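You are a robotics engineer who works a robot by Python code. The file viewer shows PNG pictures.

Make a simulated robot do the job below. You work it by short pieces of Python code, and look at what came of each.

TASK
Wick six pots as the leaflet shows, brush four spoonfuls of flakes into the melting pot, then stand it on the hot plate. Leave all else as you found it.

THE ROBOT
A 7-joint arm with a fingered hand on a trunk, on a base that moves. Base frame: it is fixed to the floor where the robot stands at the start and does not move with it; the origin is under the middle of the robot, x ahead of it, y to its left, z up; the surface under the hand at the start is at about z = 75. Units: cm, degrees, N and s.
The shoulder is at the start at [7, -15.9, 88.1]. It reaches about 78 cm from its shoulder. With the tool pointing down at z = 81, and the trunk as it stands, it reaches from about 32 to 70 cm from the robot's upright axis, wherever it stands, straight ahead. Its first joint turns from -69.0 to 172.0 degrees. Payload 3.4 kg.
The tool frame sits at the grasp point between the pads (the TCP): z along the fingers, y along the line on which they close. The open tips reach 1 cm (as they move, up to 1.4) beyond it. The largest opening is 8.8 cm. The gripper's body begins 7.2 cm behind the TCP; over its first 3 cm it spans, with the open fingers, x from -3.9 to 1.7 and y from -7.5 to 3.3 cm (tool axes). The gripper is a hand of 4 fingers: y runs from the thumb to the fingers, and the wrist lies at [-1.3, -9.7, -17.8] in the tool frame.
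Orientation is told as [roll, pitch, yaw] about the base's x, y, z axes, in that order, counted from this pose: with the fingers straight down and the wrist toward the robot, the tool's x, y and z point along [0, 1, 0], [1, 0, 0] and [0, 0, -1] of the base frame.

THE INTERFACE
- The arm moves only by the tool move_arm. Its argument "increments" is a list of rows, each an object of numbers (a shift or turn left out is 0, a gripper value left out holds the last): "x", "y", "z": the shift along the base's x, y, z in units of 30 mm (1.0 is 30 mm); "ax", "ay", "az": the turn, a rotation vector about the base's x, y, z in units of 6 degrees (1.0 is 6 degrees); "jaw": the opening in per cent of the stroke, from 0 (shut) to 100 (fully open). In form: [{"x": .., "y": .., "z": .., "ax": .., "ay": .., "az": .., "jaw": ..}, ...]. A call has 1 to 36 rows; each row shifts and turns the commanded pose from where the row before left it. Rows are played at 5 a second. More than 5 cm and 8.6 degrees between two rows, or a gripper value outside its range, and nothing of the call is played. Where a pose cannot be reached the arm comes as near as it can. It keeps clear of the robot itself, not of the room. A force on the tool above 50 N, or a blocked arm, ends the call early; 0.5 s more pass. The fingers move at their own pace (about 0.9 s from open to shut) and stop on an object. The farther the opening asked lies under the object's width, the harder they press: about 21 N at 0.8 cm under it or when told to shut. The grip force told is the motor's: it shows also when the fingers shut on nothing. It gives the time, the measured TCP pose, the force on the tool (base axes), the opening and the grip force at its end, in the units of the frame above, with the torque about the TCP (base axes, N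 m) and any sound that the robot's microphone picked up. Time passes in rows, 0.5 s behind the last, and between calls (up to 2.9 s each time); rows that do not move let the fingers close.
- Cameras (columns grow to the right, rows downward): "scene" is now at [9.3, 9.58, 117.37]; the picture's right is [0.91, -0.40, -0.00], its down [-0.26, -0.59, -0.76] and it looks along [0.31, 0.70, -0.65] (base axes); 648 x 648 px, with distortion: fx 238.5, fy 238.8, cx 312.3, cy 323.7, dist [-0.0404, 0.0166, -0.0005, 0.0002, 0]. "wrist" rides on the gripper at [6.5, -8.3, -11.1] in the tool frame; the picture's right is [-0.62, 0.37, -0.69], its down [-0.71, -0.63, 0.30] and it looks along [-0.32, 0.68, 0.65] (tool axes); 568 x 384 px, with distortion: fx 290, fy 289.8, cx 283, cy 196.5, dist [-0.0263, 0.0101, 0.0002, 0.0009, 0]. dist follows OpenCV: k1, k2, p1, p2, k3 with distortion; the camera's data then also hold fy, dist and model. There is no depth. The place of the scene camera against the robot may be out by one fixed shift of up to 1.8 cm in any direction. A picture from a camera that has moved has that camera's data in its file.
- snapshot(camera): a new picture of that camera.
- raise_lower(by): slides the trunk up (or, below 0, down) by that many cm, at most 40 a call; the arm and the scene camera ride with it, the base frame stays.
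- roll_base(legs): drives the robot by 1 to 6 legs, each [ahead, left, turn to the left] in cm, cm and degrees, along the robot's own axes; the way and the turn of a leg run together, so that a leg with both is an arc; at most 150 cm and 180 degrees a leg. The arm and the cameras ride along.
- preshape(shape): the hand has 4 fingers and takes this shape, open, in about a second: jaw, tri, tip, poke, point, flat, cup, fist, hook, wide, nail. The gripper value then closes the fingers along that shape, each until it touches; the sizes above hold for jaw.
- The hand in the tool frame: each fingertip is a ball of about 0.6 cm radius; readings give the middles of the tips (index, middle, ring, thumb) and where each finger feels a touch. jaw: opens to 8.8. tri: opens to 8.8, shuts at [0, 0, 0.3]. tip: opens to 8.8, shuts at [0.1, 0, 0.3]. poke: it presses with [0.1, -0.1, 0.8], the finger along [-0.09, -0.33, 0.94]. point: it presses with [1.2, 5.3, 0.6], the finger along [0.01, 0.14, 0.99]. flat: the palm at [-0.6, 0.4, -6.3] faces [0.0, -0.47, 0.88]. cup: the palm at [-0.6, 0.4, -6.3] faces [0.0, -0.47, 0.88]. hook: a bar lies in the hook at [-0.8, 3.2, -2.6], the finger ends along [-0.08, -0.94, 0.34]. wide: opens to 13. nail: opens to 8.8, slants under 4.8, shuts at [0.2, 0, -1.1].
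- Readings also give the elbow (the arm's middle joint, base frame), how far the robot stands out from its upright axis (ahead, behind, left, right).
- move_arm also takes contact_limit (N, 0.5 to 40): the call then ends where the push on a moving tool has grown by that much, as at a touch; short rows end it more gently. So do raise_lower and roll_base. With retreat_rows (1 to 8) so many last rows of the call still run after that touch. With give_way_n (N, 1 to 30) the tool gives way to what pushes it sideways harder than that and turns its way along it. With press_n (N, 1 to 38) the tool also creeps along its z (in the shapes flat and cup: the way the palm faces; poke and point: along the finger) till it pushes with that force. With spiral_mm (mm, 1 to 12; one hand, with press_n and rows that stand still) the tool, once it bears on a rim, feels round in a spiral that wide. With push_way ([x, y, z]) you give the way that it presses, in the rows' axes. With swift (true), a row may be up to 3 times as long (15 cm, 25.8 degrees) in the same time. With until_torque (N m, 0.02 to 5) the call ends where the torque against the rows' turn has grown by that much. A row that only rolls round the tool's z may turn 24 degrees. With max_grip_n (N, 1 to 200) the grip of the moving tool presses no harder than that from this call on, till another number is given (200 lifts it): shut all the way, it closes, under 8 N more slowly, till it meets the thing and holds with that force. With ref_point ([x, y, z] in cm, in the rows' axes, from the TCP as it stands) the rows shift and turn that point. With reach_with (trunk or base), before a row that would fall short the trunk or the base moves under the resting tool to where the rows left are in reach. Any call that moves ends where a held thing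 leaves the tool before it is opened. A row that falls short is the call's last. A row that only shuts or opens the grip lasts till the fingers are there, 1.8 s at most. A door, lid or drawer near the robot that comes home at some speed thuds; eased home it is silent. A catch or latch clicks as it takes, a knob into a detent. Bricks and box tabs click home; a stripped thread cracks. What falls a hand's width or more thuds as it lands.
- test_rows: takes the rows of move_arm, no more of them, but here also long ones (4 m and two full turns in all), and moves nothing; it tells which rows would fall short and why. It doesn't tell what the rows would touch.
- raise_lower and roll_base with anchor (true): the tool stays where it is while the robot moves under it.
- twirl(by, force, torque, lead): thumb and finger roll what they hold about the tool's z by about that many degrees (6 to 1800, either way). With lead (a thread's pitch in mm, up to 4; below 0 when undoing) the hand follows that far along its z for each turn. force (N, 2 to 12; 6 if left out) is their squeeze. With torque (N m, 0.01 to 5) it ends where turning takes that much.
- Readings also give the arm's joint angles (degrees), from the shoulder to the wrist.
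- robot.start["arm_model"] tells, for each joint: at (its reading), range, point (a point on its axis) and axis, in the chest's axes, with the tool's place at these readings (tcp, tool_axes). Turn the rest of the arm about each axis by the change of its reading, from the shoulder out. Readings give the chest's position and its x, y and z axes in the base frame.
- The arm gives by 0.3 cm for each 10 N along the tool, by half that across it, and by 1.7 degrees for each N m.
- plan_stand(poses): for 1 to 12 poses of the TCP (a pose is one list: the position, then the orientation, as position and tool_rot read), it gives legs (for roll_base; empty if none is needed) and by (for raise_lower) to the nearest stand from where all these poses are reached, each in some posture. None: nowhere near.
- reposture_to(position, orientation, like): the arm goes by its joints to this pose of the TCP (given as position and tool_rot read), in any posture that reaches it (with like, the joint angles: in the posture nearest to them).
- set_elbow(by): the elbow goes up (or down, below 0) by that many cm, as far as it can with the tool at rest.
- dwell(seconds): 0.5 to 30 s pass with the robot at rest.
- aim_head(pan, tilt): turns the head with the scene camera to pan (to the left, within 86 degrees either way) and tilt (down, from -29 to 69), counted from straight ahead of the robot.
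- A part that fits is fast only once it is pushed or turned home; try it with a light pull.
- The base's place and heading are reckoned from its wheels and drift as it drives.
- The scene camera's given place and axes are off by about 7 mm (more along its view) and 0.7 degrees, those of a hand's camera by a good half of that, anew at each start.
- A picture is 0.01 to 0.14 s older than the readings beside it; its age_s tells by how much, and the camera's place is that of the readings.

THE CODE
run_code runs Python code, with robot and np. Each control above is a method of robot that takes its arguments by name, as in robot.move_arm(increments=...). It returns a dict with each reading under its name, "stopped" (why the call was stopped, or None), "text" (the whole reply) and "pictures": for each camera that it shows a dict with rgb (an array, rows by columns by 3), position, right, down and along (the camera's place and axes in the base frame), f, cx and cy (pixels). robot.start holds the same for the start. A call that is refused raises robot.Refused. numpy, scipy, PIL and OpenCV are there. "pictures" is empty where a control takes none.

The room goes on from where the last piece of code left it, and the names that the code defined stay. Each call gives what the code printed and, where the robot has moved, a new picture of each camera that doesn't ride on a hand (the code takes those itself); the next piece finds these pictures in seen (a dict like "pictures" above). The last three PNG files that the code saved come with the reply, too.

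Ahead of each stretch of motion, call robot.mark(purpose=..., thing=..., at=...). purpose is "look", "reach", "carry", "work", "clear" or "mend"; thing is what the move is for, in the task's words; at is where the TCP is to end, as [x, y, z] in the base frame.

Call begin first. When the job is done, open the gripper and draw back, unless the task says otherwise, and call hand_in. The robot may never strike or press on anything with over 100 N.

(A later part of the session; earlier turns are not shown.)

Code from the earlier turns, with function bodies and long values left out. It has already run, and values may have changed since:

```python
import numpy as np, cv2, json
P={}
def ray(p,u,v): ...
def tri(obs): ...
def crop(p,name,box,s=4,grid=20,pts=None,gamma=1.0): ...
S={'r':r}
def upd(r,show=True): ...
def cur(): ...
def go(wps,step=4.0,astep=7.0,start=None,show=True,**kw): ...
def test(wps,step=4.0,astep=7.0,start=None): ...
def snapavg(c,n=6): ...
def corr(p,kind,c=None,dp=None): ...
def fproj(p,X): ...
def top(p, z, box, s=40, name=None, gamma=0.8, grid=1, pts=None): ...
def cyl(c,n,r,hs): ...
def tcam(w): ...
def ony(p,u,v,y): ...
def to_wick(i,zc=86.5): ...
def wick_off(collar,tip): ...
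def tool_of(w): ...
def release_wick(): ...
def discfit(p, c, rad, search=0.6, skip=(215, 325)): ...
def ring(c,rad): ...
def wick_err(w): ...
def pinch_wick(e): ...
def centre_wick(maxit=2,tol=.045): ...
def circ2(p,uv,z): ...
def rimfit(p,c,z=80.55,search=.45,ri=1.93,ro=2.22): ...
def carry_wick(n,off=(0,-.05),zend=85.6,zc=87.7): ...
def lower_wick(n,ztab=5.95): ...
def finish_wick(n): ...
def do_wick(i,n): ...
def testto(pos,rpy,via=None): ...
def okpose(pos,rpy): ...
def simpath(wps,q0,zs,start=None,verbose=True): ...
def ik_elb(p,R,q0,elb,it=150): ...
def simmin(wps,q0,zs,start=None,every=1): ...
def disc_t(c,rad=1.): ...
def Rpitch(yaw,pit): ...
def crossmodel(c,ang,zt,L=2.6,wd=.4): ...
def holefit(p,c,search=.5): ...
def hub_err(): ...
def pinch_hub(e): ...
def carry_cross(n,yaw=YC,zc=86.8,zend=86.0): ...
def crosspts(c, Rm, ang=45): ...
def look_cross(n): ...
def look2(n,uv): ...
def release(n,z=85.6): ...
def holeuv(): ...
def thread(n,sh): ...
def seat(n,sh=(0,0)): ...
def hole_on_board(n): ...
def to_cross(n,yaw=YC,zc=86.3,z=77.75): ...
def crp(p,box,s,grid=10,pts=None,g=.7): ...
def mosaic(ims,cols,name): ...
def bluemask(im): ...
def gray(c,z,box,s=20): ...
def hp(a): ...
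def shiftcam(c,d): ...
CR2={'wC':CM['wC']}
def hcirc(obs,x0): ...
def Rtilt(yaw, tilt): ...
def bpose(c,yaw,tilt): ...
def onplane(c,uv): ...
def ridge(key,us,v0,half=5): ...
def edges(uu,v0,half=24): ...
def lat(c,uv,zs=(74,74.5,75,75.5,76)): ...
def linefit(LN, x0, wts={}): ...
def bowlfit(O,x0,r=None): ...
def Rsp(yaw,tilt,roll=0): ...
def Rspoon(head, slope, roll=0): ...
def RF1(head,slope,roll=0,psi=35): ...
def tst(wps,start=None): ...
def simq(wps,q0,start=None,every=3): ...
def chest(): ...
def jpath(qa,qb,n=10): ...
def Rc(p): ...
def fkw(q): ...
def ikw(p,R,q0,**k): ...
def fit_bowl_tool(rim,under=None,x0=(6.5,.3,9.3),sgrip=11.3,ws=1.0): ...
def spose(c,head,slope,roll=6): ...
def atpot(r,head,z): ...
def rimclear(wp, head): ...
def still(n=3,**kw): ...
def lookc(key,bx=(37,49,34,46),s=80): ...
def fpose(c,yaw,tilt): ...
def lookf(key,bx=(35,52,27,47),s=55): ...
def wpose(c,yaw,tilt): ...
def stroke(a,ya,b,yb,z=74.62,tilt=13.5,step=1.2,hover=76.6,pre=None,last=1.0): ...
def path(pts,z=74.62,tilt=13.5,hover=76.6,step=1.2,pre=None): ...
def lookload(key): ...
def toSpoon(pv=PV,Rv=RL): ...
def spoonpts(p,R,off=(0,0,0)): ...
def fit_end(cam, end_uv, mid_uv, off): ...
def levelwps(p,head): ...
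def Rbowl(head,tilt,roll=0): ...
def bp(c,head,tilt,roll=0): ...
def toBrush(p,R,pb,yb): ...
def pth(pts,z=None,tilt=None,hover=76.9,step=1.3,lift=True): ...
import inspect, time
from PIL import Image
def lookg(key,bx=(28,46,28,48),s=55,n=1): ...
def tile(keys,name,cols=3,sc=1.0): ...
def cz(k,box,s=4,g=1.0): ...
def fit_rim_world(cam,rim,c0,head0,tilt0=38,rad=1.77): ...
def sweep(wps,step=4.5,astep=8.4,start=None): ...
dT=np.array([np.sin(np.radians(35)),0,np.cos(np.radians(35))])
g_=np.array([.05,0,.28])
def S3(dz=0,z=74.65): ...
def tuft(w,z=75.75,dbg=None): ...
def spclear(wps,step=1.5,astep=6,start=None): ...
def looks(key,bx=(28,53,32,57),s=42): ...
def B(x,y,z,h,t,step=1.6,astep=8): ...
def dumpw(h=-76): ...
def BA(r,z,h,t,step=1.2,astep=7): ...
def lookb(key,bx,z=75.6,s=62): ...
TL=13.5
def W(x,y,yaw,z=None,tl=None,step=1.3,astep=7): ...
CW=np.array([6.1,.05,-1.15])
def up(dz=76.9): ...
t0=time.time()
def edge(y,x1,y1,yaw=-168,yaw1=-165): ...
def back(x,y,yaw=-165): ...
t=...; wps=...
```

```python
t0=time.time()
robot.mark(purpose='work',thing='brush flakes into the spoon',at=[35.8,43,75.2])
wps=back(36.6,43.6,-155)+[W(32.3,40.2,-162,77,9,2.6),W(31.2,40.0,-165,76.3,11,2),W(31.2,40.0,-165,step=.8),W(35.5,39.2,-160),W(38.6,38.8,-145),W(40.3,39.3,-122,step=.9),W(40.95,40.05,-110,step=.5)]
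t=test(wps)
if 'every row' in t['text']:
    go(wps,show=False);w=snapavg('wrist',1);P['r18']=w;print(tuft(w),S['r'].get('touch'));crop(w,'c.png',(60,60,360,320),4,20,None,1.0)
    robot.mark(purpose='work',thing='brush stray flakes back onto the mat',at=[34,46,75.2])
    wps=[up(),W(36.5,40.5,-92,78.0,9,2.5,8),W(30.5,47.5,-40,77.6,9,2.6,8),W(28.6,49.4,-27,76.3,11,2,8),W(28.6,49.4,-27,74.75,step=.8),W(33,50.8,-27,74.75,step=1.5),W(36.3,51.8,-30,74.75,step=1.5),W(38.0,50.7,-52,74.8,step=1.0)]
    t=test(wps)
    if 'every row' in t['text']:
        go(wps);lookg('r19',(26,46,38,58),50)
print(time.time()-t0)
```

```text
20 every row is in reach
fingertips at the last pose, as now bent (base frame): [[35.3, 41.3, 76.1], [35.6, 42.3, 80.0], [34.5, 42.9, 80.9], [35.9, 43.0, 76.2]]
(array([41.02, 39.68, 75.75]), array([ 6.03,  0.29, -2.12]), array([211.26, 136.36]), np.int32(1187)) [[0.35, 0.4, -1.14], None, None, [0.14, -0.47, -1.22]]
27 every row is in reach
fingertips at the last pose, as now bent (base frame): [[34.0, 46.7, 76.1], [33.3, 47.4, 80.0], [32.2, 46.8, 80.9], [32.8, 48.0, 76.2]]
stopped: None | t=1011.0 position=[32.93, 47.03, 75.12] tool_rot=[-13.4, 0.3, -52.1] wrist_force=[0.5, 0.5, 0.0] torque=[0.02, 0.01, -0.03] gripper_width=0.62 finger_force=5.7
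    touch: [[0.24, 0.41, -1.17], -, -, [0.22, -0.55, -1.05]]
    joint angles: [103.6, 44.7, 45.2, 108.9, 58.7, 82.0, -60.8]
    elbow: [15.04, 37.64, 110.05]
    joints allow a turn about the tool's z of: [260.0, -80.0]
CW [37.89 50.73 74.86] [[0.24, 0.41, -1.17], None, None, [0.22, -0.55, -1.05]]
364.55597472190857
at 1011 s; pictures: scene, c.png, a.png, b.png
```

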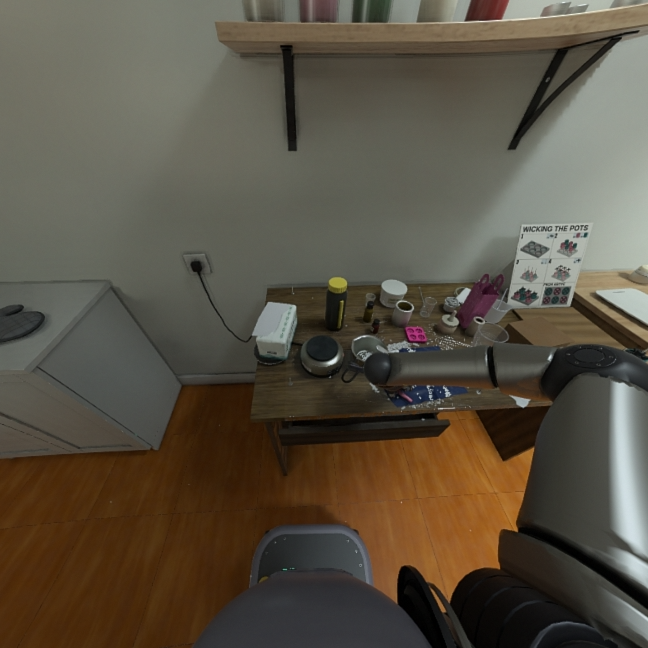

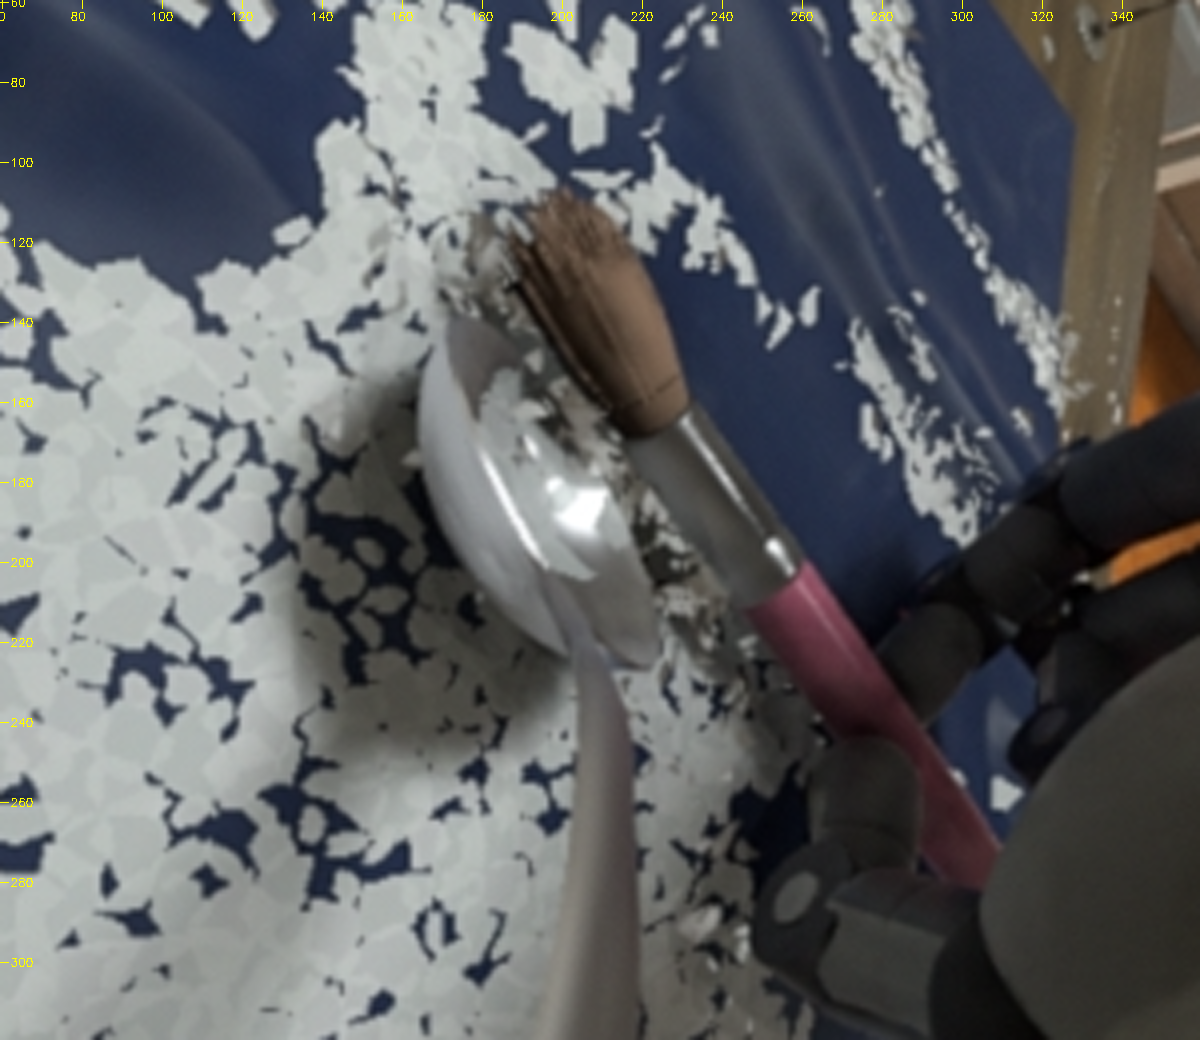

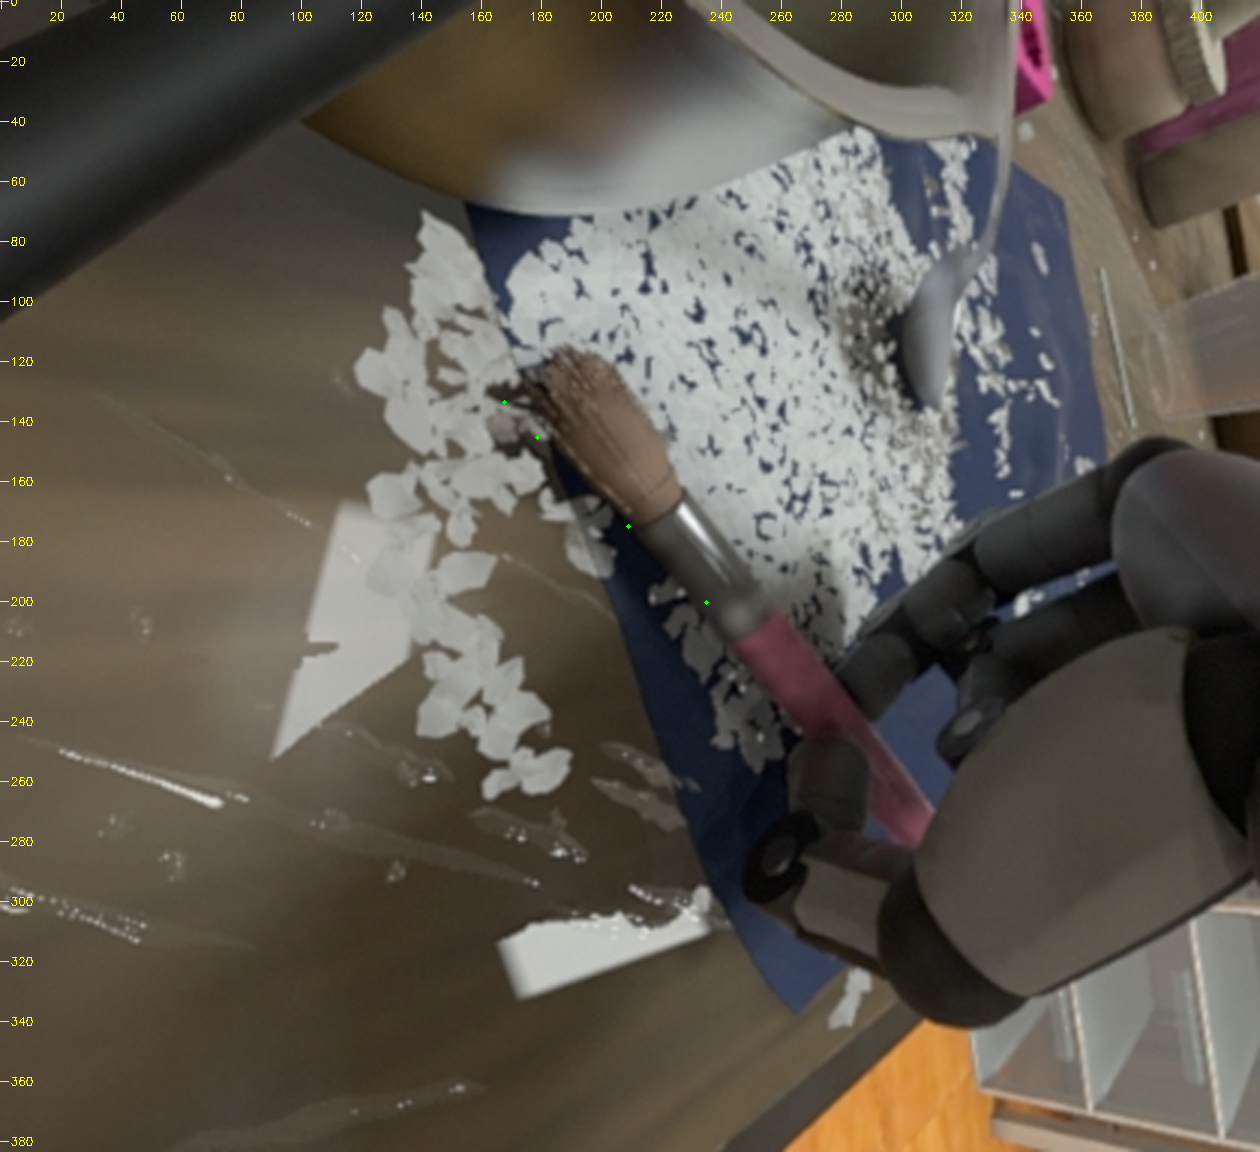

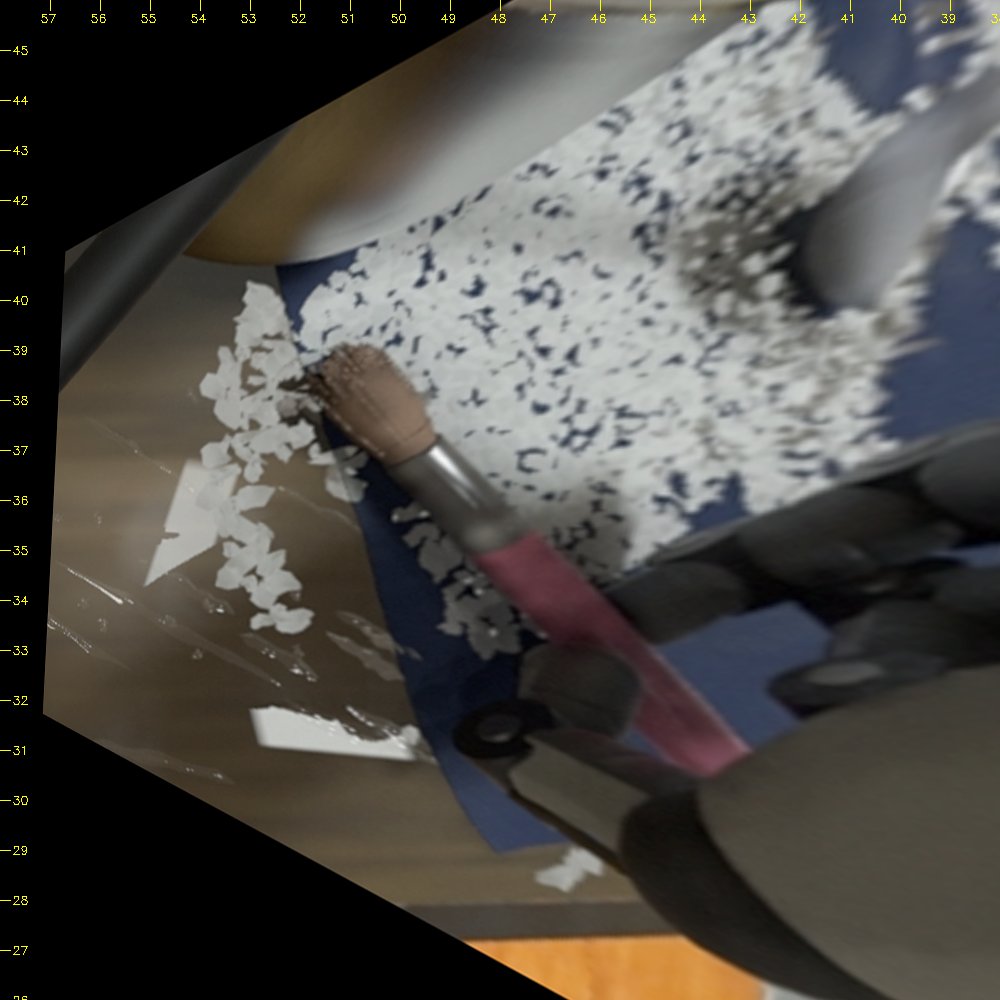

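```python
t0=time.time()
robot.mark(purpose='carry',thing='brush (lay it in front of the spoon)',at=[38.2,37.4,74.8])
Rl=Rtilt(-75,0);gl=np.array([38.2,37.35,74.85])
wps=[W(37.7,50.9,-54,76.6,10,.9),W(35.5,46,-64,78.2,6,2.6),W(37.5,39.0,-72,78.6,4,2.6),dict(p=gl+[0,0,1.9],R=Rtilt(-75,3),step=2.4),dict(p=gl+[0,0,.5],R=Rl,step=.7),dict(p=gl,R=Rl,step=.3),dict(p=gl,R=Rl,jaw=17),dict(p=gl+[0,0,1.6],R=Rl,step=.8),dict(p=[37.3,37.3,79],R=Rtilt(-78,0),step=1.6),dict(p=[35.5,39,82],R=Rtilt(-84,0),step=2)]
t=test(wps)
if 'every row' in t['text']:
    go(wps)
    P['r20']=snapavg('wrist',1);CR2['r20']=corr(P['r20'],'w');P['r20s']=snapavg('scene',1);CR2['r20s']=corr(P['r20s'],'s')
    crop(P['r20'],'a.png',(0,150,160,290),7,10,None,1.2)
    top(CR2['r20'],75.2,(28,53,27,52),42,'b.png',.9)
    crop(P['r20s'],'c.png',(340,325,460,410),10,10,None,.9)
print(time.time()-t0)
```

```text
22 every row is in reach
fingertips at the last pose, as now bent (base frame): [[36.0, 38.3, 83.0], [34.9, 39.1, 86.8], [33.5, 39.2, 87.4], [35.7, 40.0, 83.1]]
stopped: None | t=1017.0 position=[35.53, 38.91, 82.15] tool_rot=[0.2, -0.4, -84.0] wrist_force=[-0.1, 0.4, 0.5] torque=[-0.02, -0.01, 0.0] gripper_width=1.58 finger_force=0.0
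    joint angles: [111.1, 56.1, 49.3, 102.7, 66.6, 88.6, -48.9]
    elbow: [10.72, 33.78, 112.0]
    joints allow a turn about the tool's z of: [250.0, -90.0]
149.48623037338257
at 1017 s; pictures: scene, a.png, b.png, c.png
```

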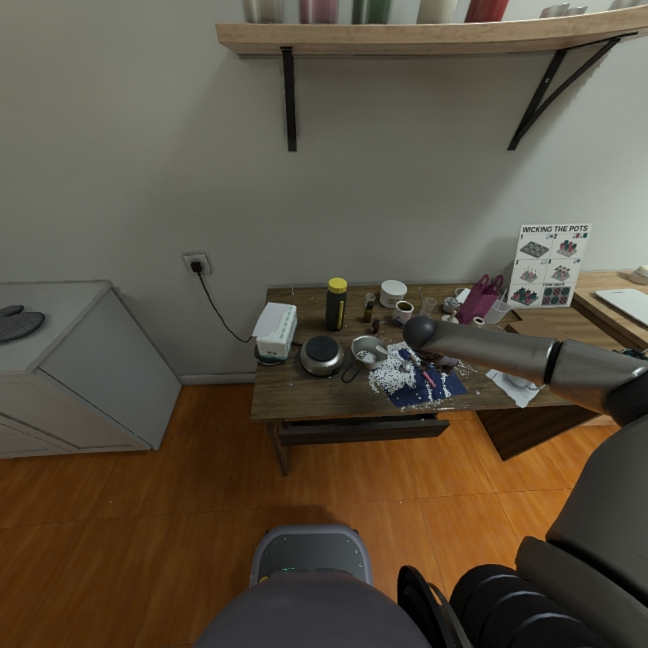

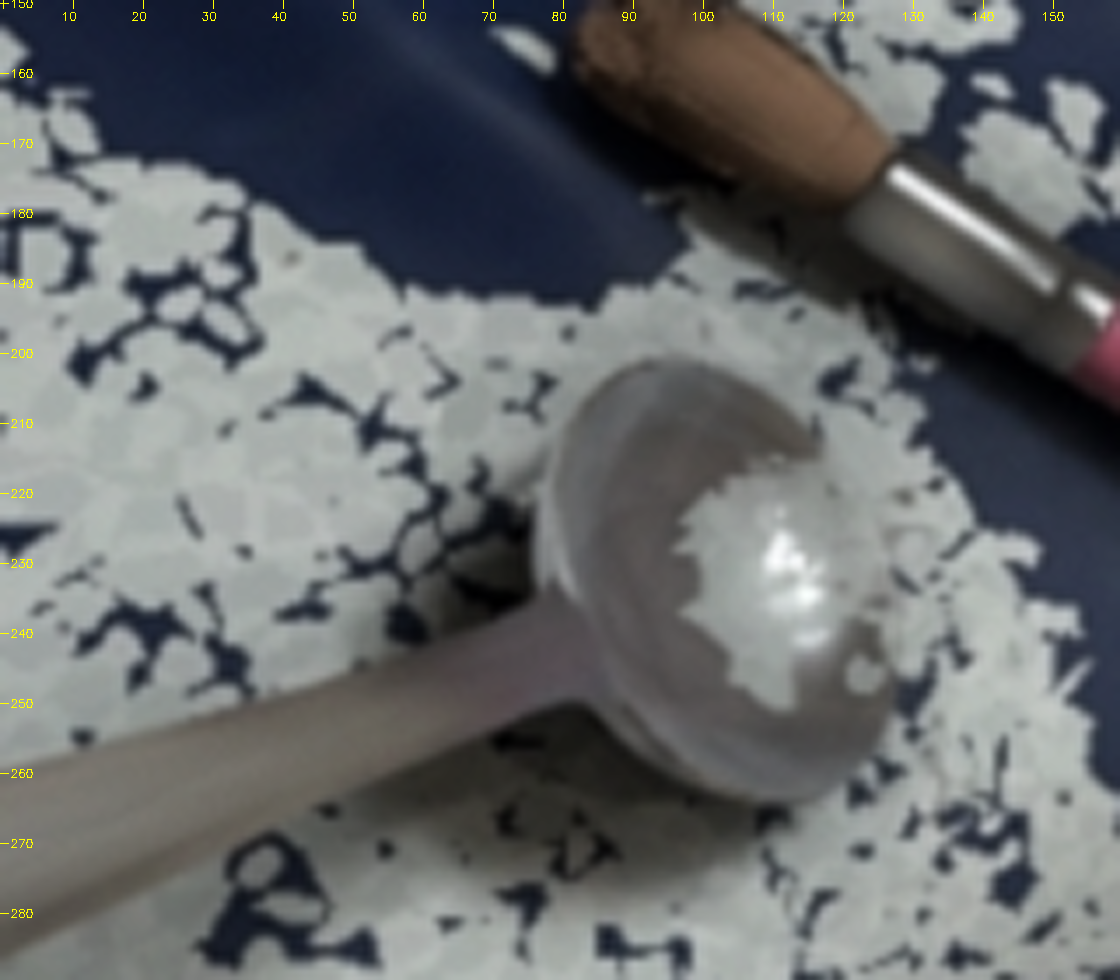

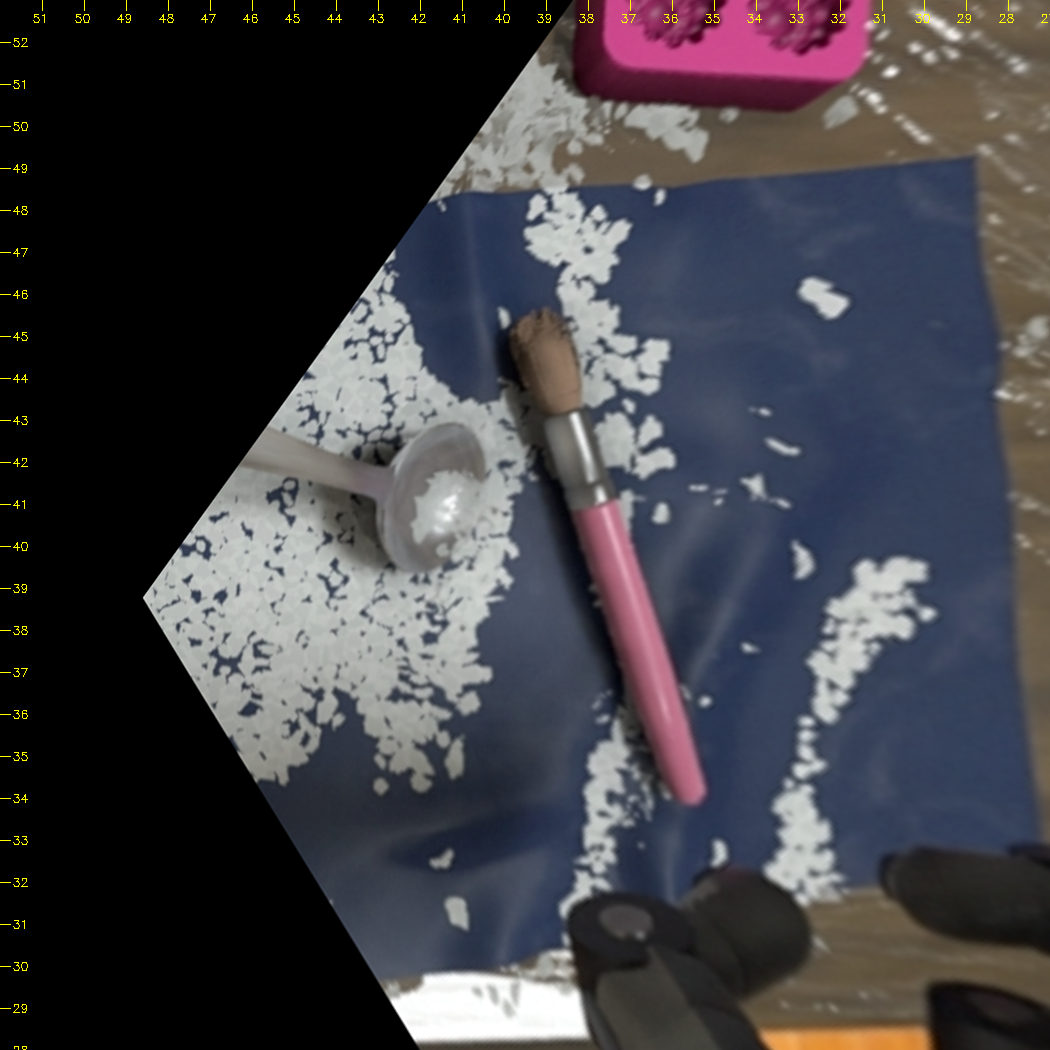

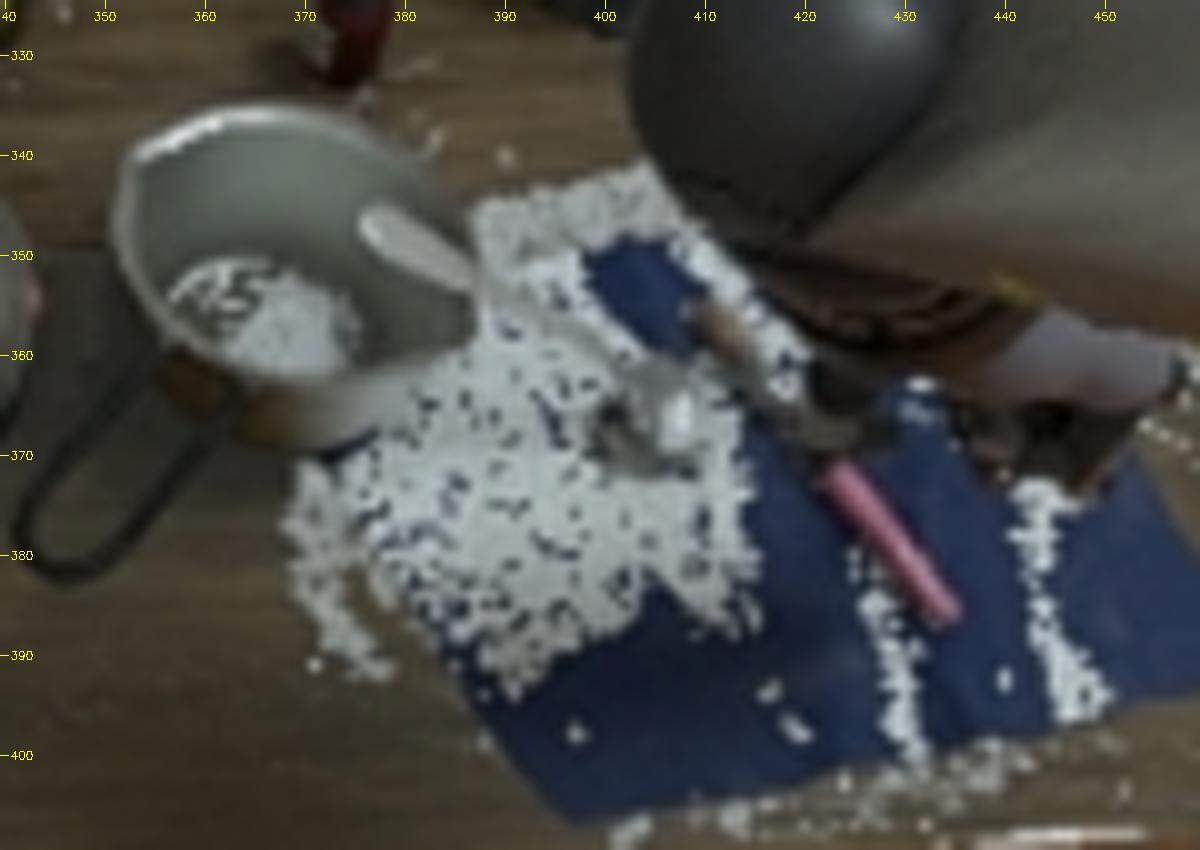

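```python
t0=time.time()
r_=[(95,200.5),(86,203),(80,211),(78.5,221),(82,235),(90,251),(100,260),(112,264.3),(122,260),(127.3,250),(126,237),(118,216),(107,204.5)]
x_,lip_=fit_rim_world(CR2['r20'],r_,(41,41.6,76.3),-108)
o,d=ray(CR2['r20s'],376,345.3)
cand=[o+d*(z-o[2])/d[2] for z in np.arange(81.5,84.1,.1)];e=min(cand,key=lambda e:abs(np.linalg.norm(e-x_[:3])-12.12));print(e)
hd=np.degrees(np.arctan2(*(x_[:3]-e)[[1,0]]));sl=np.degrees(np.arcsin((e[2]-x_[2])/12.12));print(hd,sl)
E=e;RA=RF1(hd,sl+1,0);pA=E-RA@(g_-1.2*dT)
robot.mark(purpose='reach',thing='spoon',at=list(pA))
upd(robot.preshape(shape='tip'),False)
wps=toSpoon(np.array([42.0,56,88.7]),RA);wps[0]['p']=[35,43,85.5]
wps+=[dict(p=pA-2.0*RA[:,2],R=RA,jaw=20,step=2.0)]
X=sweep(wps);seg=np.linspace(x_[:3]+[.4,1.2,1],E,20)
dm=[np.min(np.linalg.norm(x[:,None]-seg[None],axis=2)) for x in X];print(np.round(dm,1));print(np.round(X[:,:,2].min(1),1))
if min(dm[:-2])>2.5 and X[:-3,:,2].min()>81.4:
    go(wps,4.5,8.4)
    w=snapavg('wrist',1);P['r21']=w;CR2['r21']=corr(w,'w');tc=tcam(w)
    crop(w,'a.png',(60,140,380,340),4,10,fproj(CR2['r21'],np.vstack([spoonpts(pA,RA)[24:],E])),.8)
print(time.time()-t0)
```

```text
c [41.11 42.   76.3 ] head,tilt [-113.9   40.2] lip [40.57 40.76 75.15] rms 0.32
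[44.05 51.87 82.7 ]
-106.58086817693876 31.892054947414348
[ 8.6  9.4  9.4  9.4  9.4  9.5  9.6  9.8 10.1 10.6 10.3  9.9  9.6  9.2  8.6  8.2  7.7  7.3  7.   6.8  6.6  6.6  5.   3.5  2.3  1.9]
[83.3 84.9 85.3 85.8 86.2 86.6 87.  87.4 87.9 88.3 88.1 88.  87.8 87.7 87.6 87.4 87.1 86.9 86.7 86.6 86.5 86.5 85.1 83.7 82.3 80.9]
stopped: None | t=1024.5 position=[42.91, 52.7, 82.78] tool_rot=[-35.3, 57.1, 73.2] wrist_force=[0.3, 0.1, 0.3] torque=[0.02, 0.01, -0.01] gripper_width=1.49 finger_force=0.0
    joint angles: [94.3, 36.1, 69.1, 93.8, 61.2, 78.1, 144.2]
    elbow: [18.18, 41.31, 108.21]
    joints allow a turn about the tool's z of: [70.0, -320.0]
62.27186560630798
at 1025 s; pictures: scene, a.png
```

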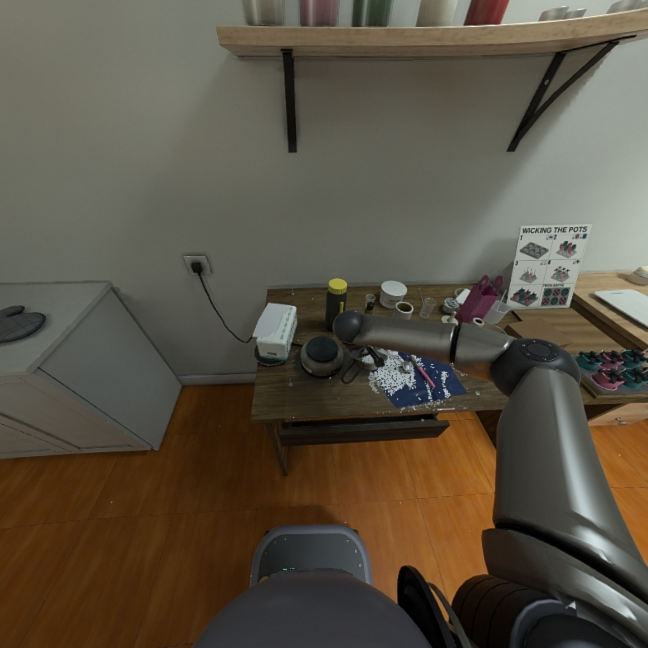

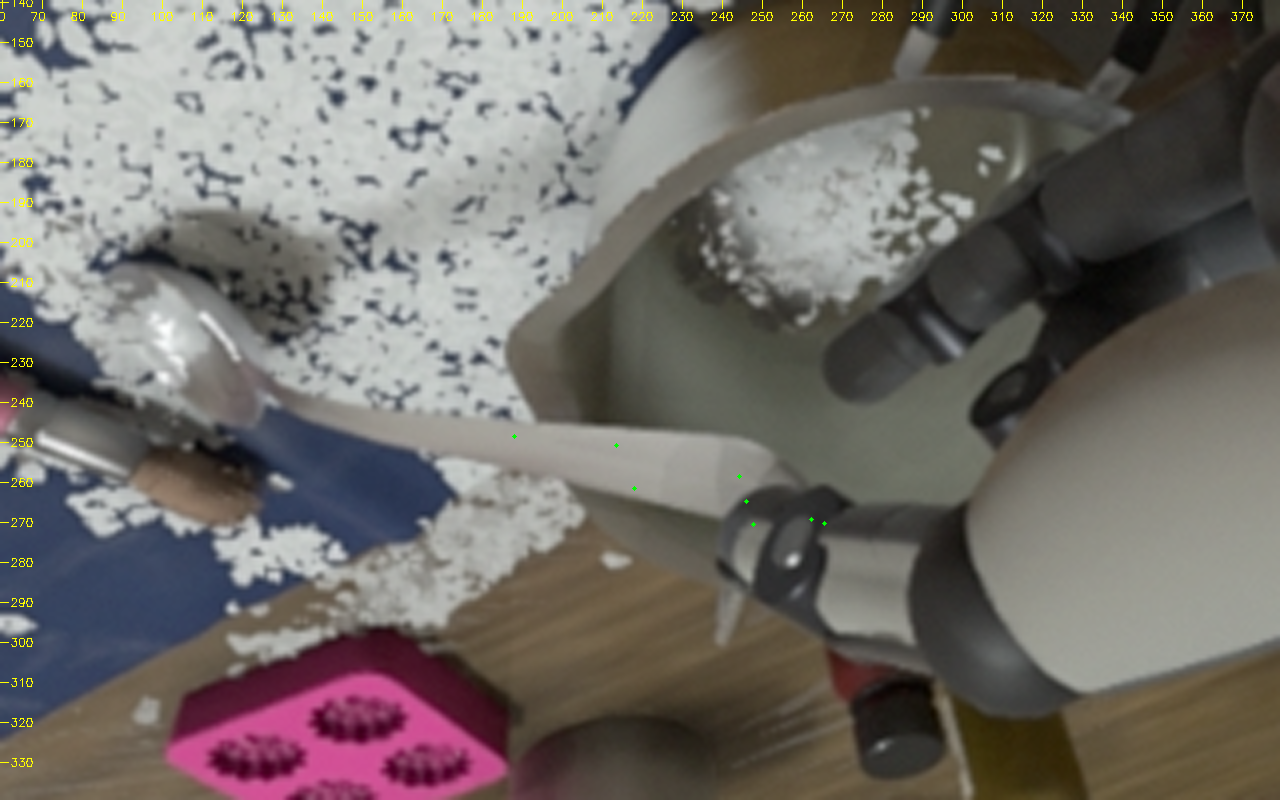

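```python
t0=time.time()
Et,res_=tri([(CR2['r21'],264,266),(CR2['r20s'],376,345.3)]);print(Et,res_)
E=Et+np.array([-.12,.05,.12]) if np.linalg.norm(Et-e)<.6 else e
RA=RF1(-106.6,34,0);pA=E-RA@(g_-1.25*dT);print(pA)
go([dict(p=pA-1.0*RA[:,2],R=RA,step=.9),dict(p=pA,R=RA,step=.5)],show=False)
w=snapavg('wrist',1);P['r22']=w;CR2['r22']=corr(w,'w');print(S['r']['position'],S['r'].get('touch'))
crop(w,'c.png',(60,140,380,340),4,10,fproj(tc,spoonpts([0,0,0],np.eye(3))[24:]),.8)
p1=pA
r=go([dict(p=p1,R=RA,jaw=15),dict(p=p1,R=RA,jaw=10),dict(p=p1,R=RA,jaw=5),dict(p=p1,R=RA,jaw=0)],max_grip_n=14)
w=snapavg('wrist',1);P['r23']=w;CR2['r23']=corr(w,'w')
crop(w,'a.png',(60,140,380,340),4,10,fproj(tc,spoonpts([0,0,0],np.eye(3))[24:]),.8)
crop(w,'b.png',(75,175,165,255),11,10,None,1.3)
print(time.time()-t0)
```

```text
[44.81 51.54 81.77] [array([-0.3,  0.2]), array([-0.1,  0. ])]
[43.7  51.11 82.15]
[43.88, 51.22, 82.23] None
stopped: None | t=1032.2 position=[43.68, 51.17, 82.14] tool_rot=[-35.4, 55.8, 72.8] wrist_force=[0.8, -0.5, 0.9] torque=[0.01, 0.0, -0.02] gripper_width=0.0 finger_force=13.6
    mean force: [-0.12, -0.22, 0.3]
    touch: [[0.06, -0.19, 0.31], -, -, [0.15, -0.15, 0.22]]
    joint angles: [93.8, 37.9, 68.9, 92.1, 61.0, 75.3, 142.4]
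    elbow: [17.71, 40.57, 107.99]
    joints allow a turn about the tool's z of: [30.0, -330.0]
188.4964497089386
at 1032 s; pictures: scene, c.png, a.png, b.png
```

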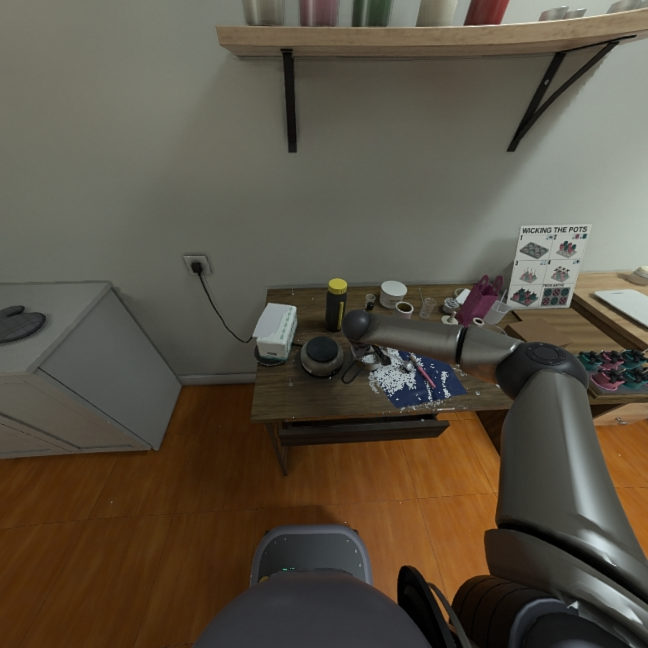

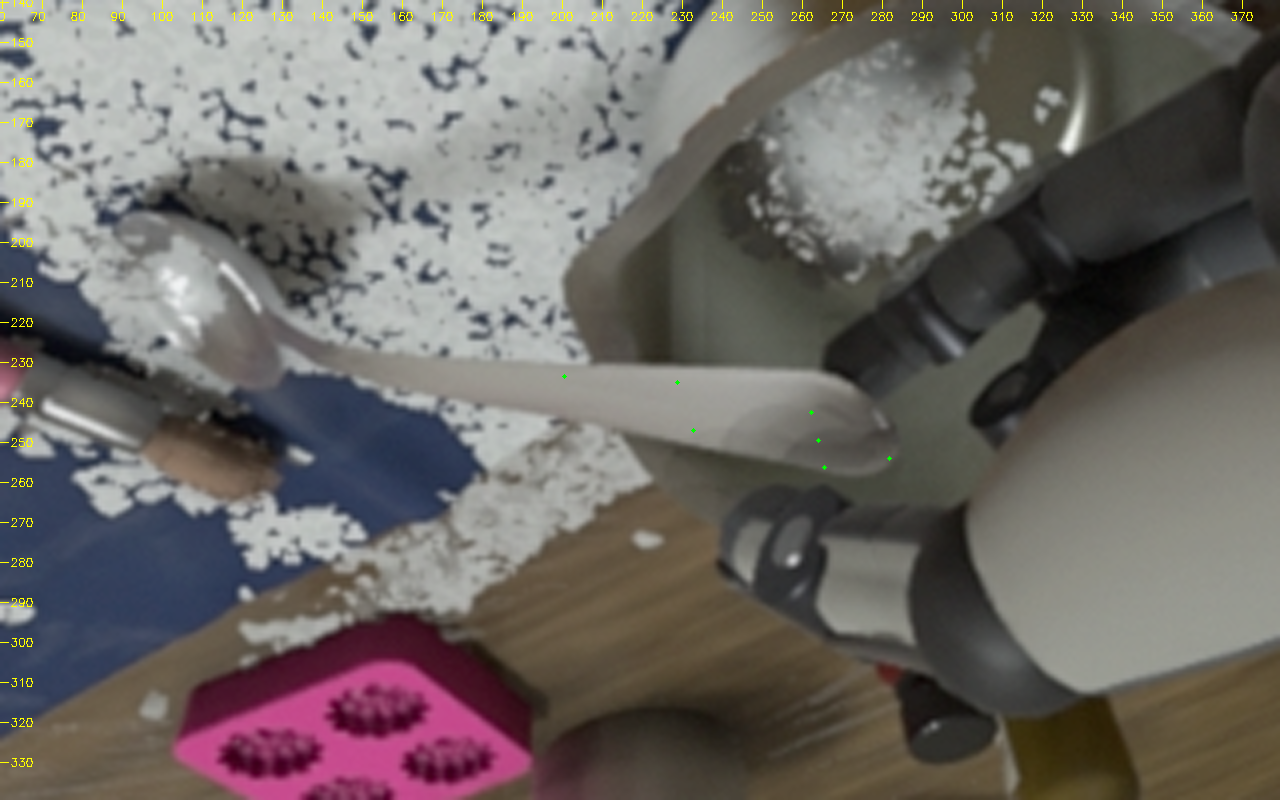

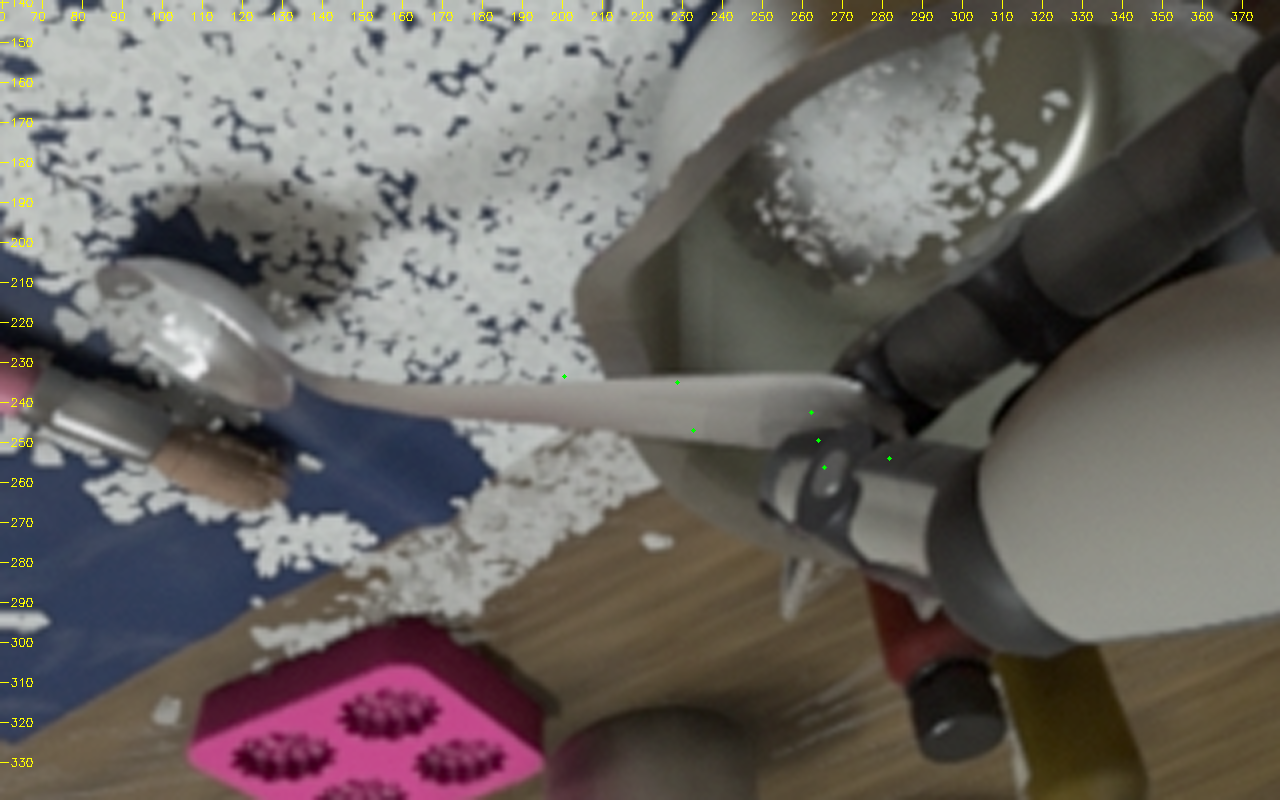

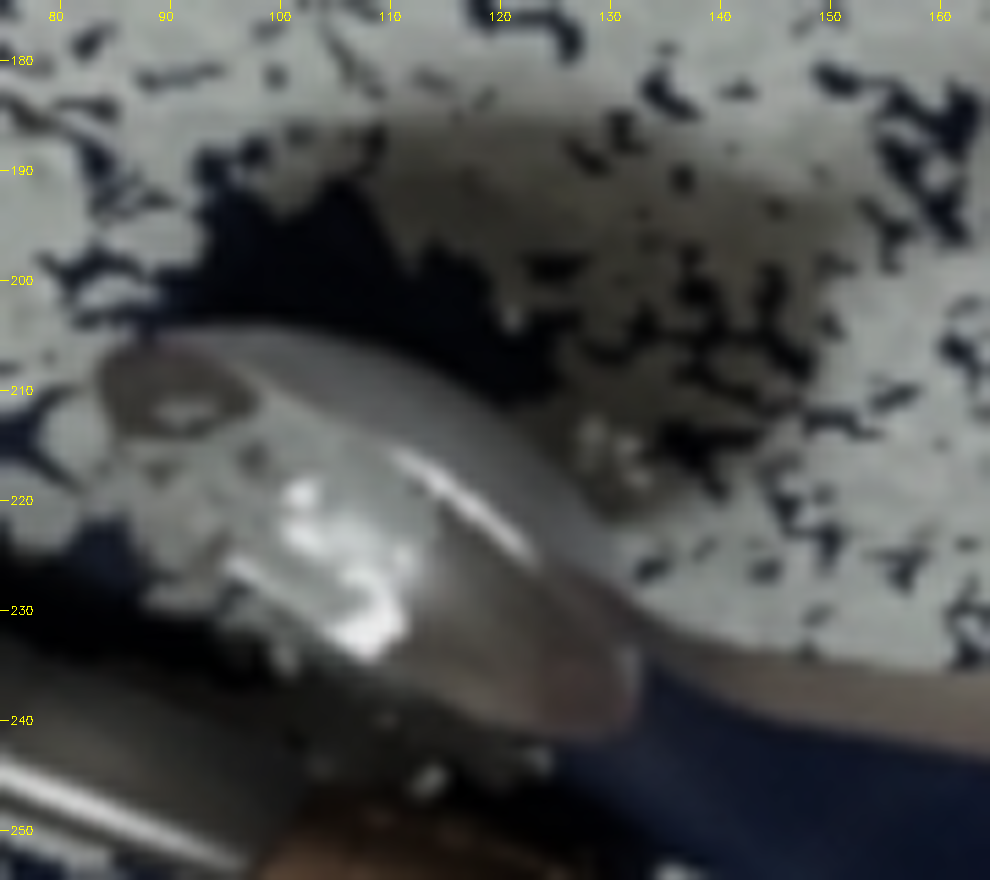

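```python
t0=time.time()
robot.mark(purpose='mend',thing='spoon (centre the pinch)',at=[43.2,51.3,82.3])
p,R=cur();M=Rspoon(-106.6,34,0)
p1=p-.5*M[:,1]+.15*M[:,2]+.12*M[:,0]
go([dict(p=p,R=R,jaw=8),dict(p=p,R=R,jaw=17),dict(p=p1,R=R,jaw=17,n=2)],show=False)
w=snapavg('wrist',1);P['r24']=w;CR2['r24']=corr(w,'w');print(S['r']['position'],S['r'].get('touch'))
crop(w,'c.png',(60,140,380,340),4,10,fproj(tc,spoonpts([0,0,0],np.eye(3))[24:]),.8)
print(time.time()-t0)
```

```text
[43.13, 51.13, 82.14] None
43.55194067955017
at 1035 s; pictures: scene, c.png
```

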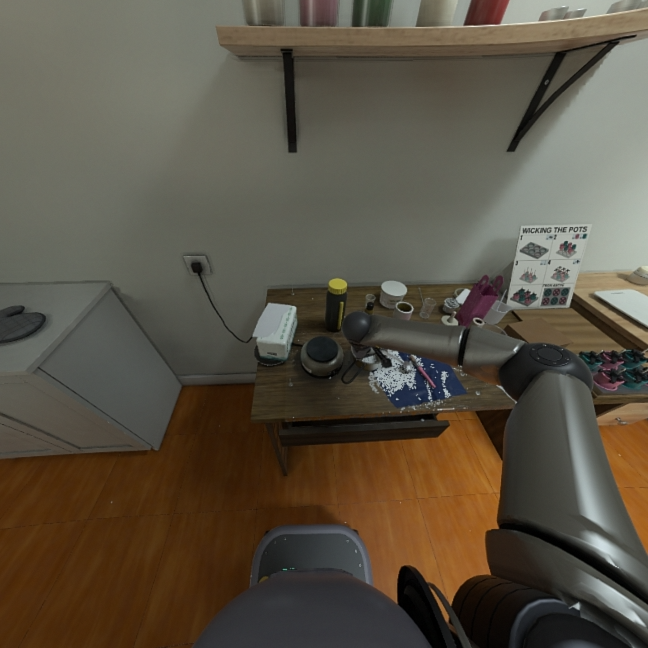

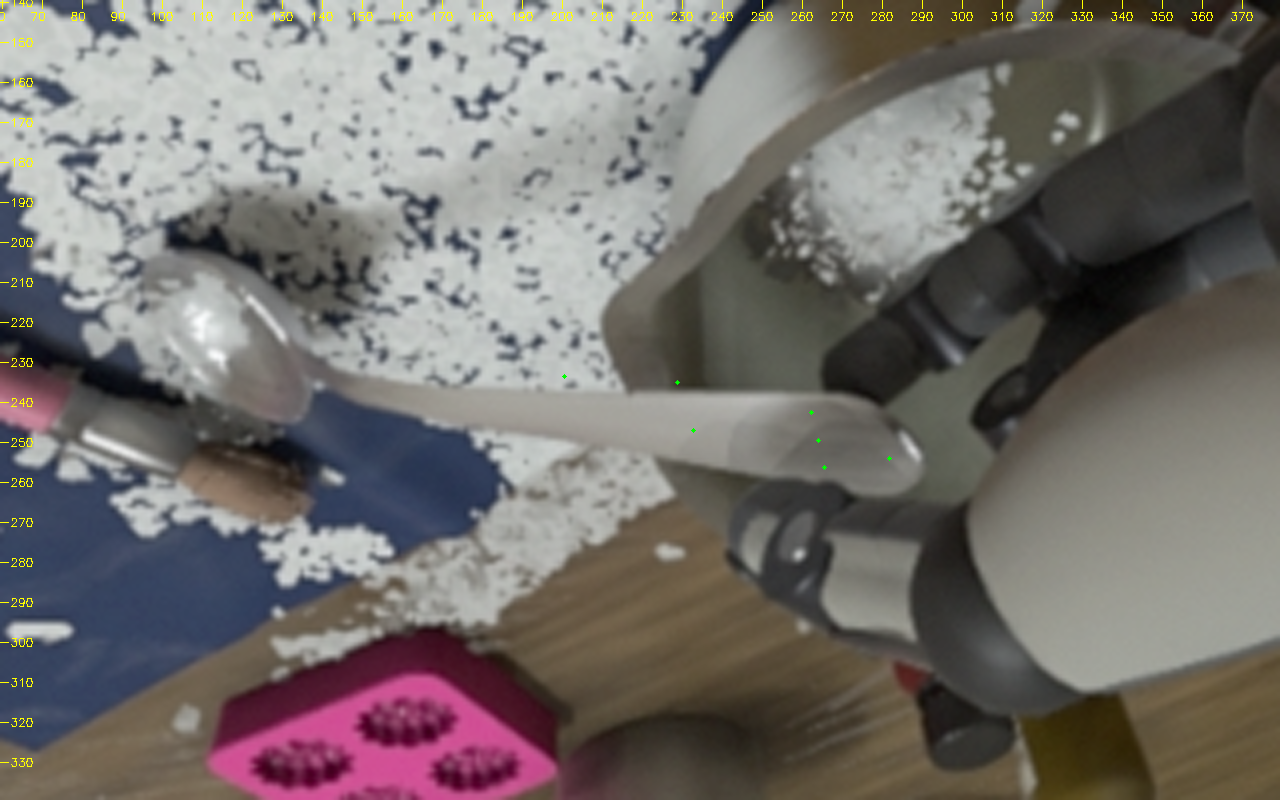

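```python
t0=time.time()
p,R=cur();p1=p+.08*M[:,2]
r=go([dict(p=p1,R=R,jaw=12),dict(p=p1,R=R,jaw=6),dict(p=p1,R=R,jaw=0)],max_grip_n=14)
w=snapavg('wrist',1);P['r25']=w;CR2['r25']=corr(w,'w')
crop(w,'d.png',(60,140,380,340),4,10,fproj(tc,spoonpts([0,0,0],np.eye(3))[24:]),.8)
if r['gripper_width']>=.25:
    SP=dict(cb=np.array([6.0,-.1,9.45]),nb=np.array([-.03,-1,.06]))
    p,R=cur();cs=p+R@(SP['cb']+1.25*SP['nb']);print(cs)
    wps=[dict(**bp(cs+[0,-.1,1.2],-106,30),step=1,astep=5),dict(**bp(cs+[-.5,.2,4.2],-98,16),step=1.5,astep=6),B(36.5,44.5,82.3,-72,18,2.2),B(33.2,48.0,79.6,-54,28,2)]
    o=spclear(wps)
    if o[3:,:3].min()>.3:
        robot.mark(purpose='carry',thing='spoon (to the back of the flakes)',at=wps[-1]['p'])
        go(wps);looks('r26',(27,52,32,57))
else: Image.open('d.png').save('a.png')
print(time.time()-t0)
```

```text
stopped: None | t=1039.8 position=[43.09, 50.98, 82.3] tool_rot=[-35.4, 55.9, 72.7] wrist_force=[-0.3, -0.3, -0.1] torque=[0.0, 0.02, -0.01] gripper_width=0.01 finger_force=14.5
    mean force: [-0.04, -0.09, 0.28]
    touch: [[0.13, -0.08, 0.3], -, -, [0.02, -0.27, 0.29]]
    joint angles: [94.2, 38.9, 68.7, 94.0, 60.7, 75.8, 143.1]
    elbow: [17.36, 40.32, 108.26]
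    joints allow a turn about the tool's z of: [70.0, -330.0]
95.29450798034668
at 1040 s; pictures: scene, d.png, a.png
```

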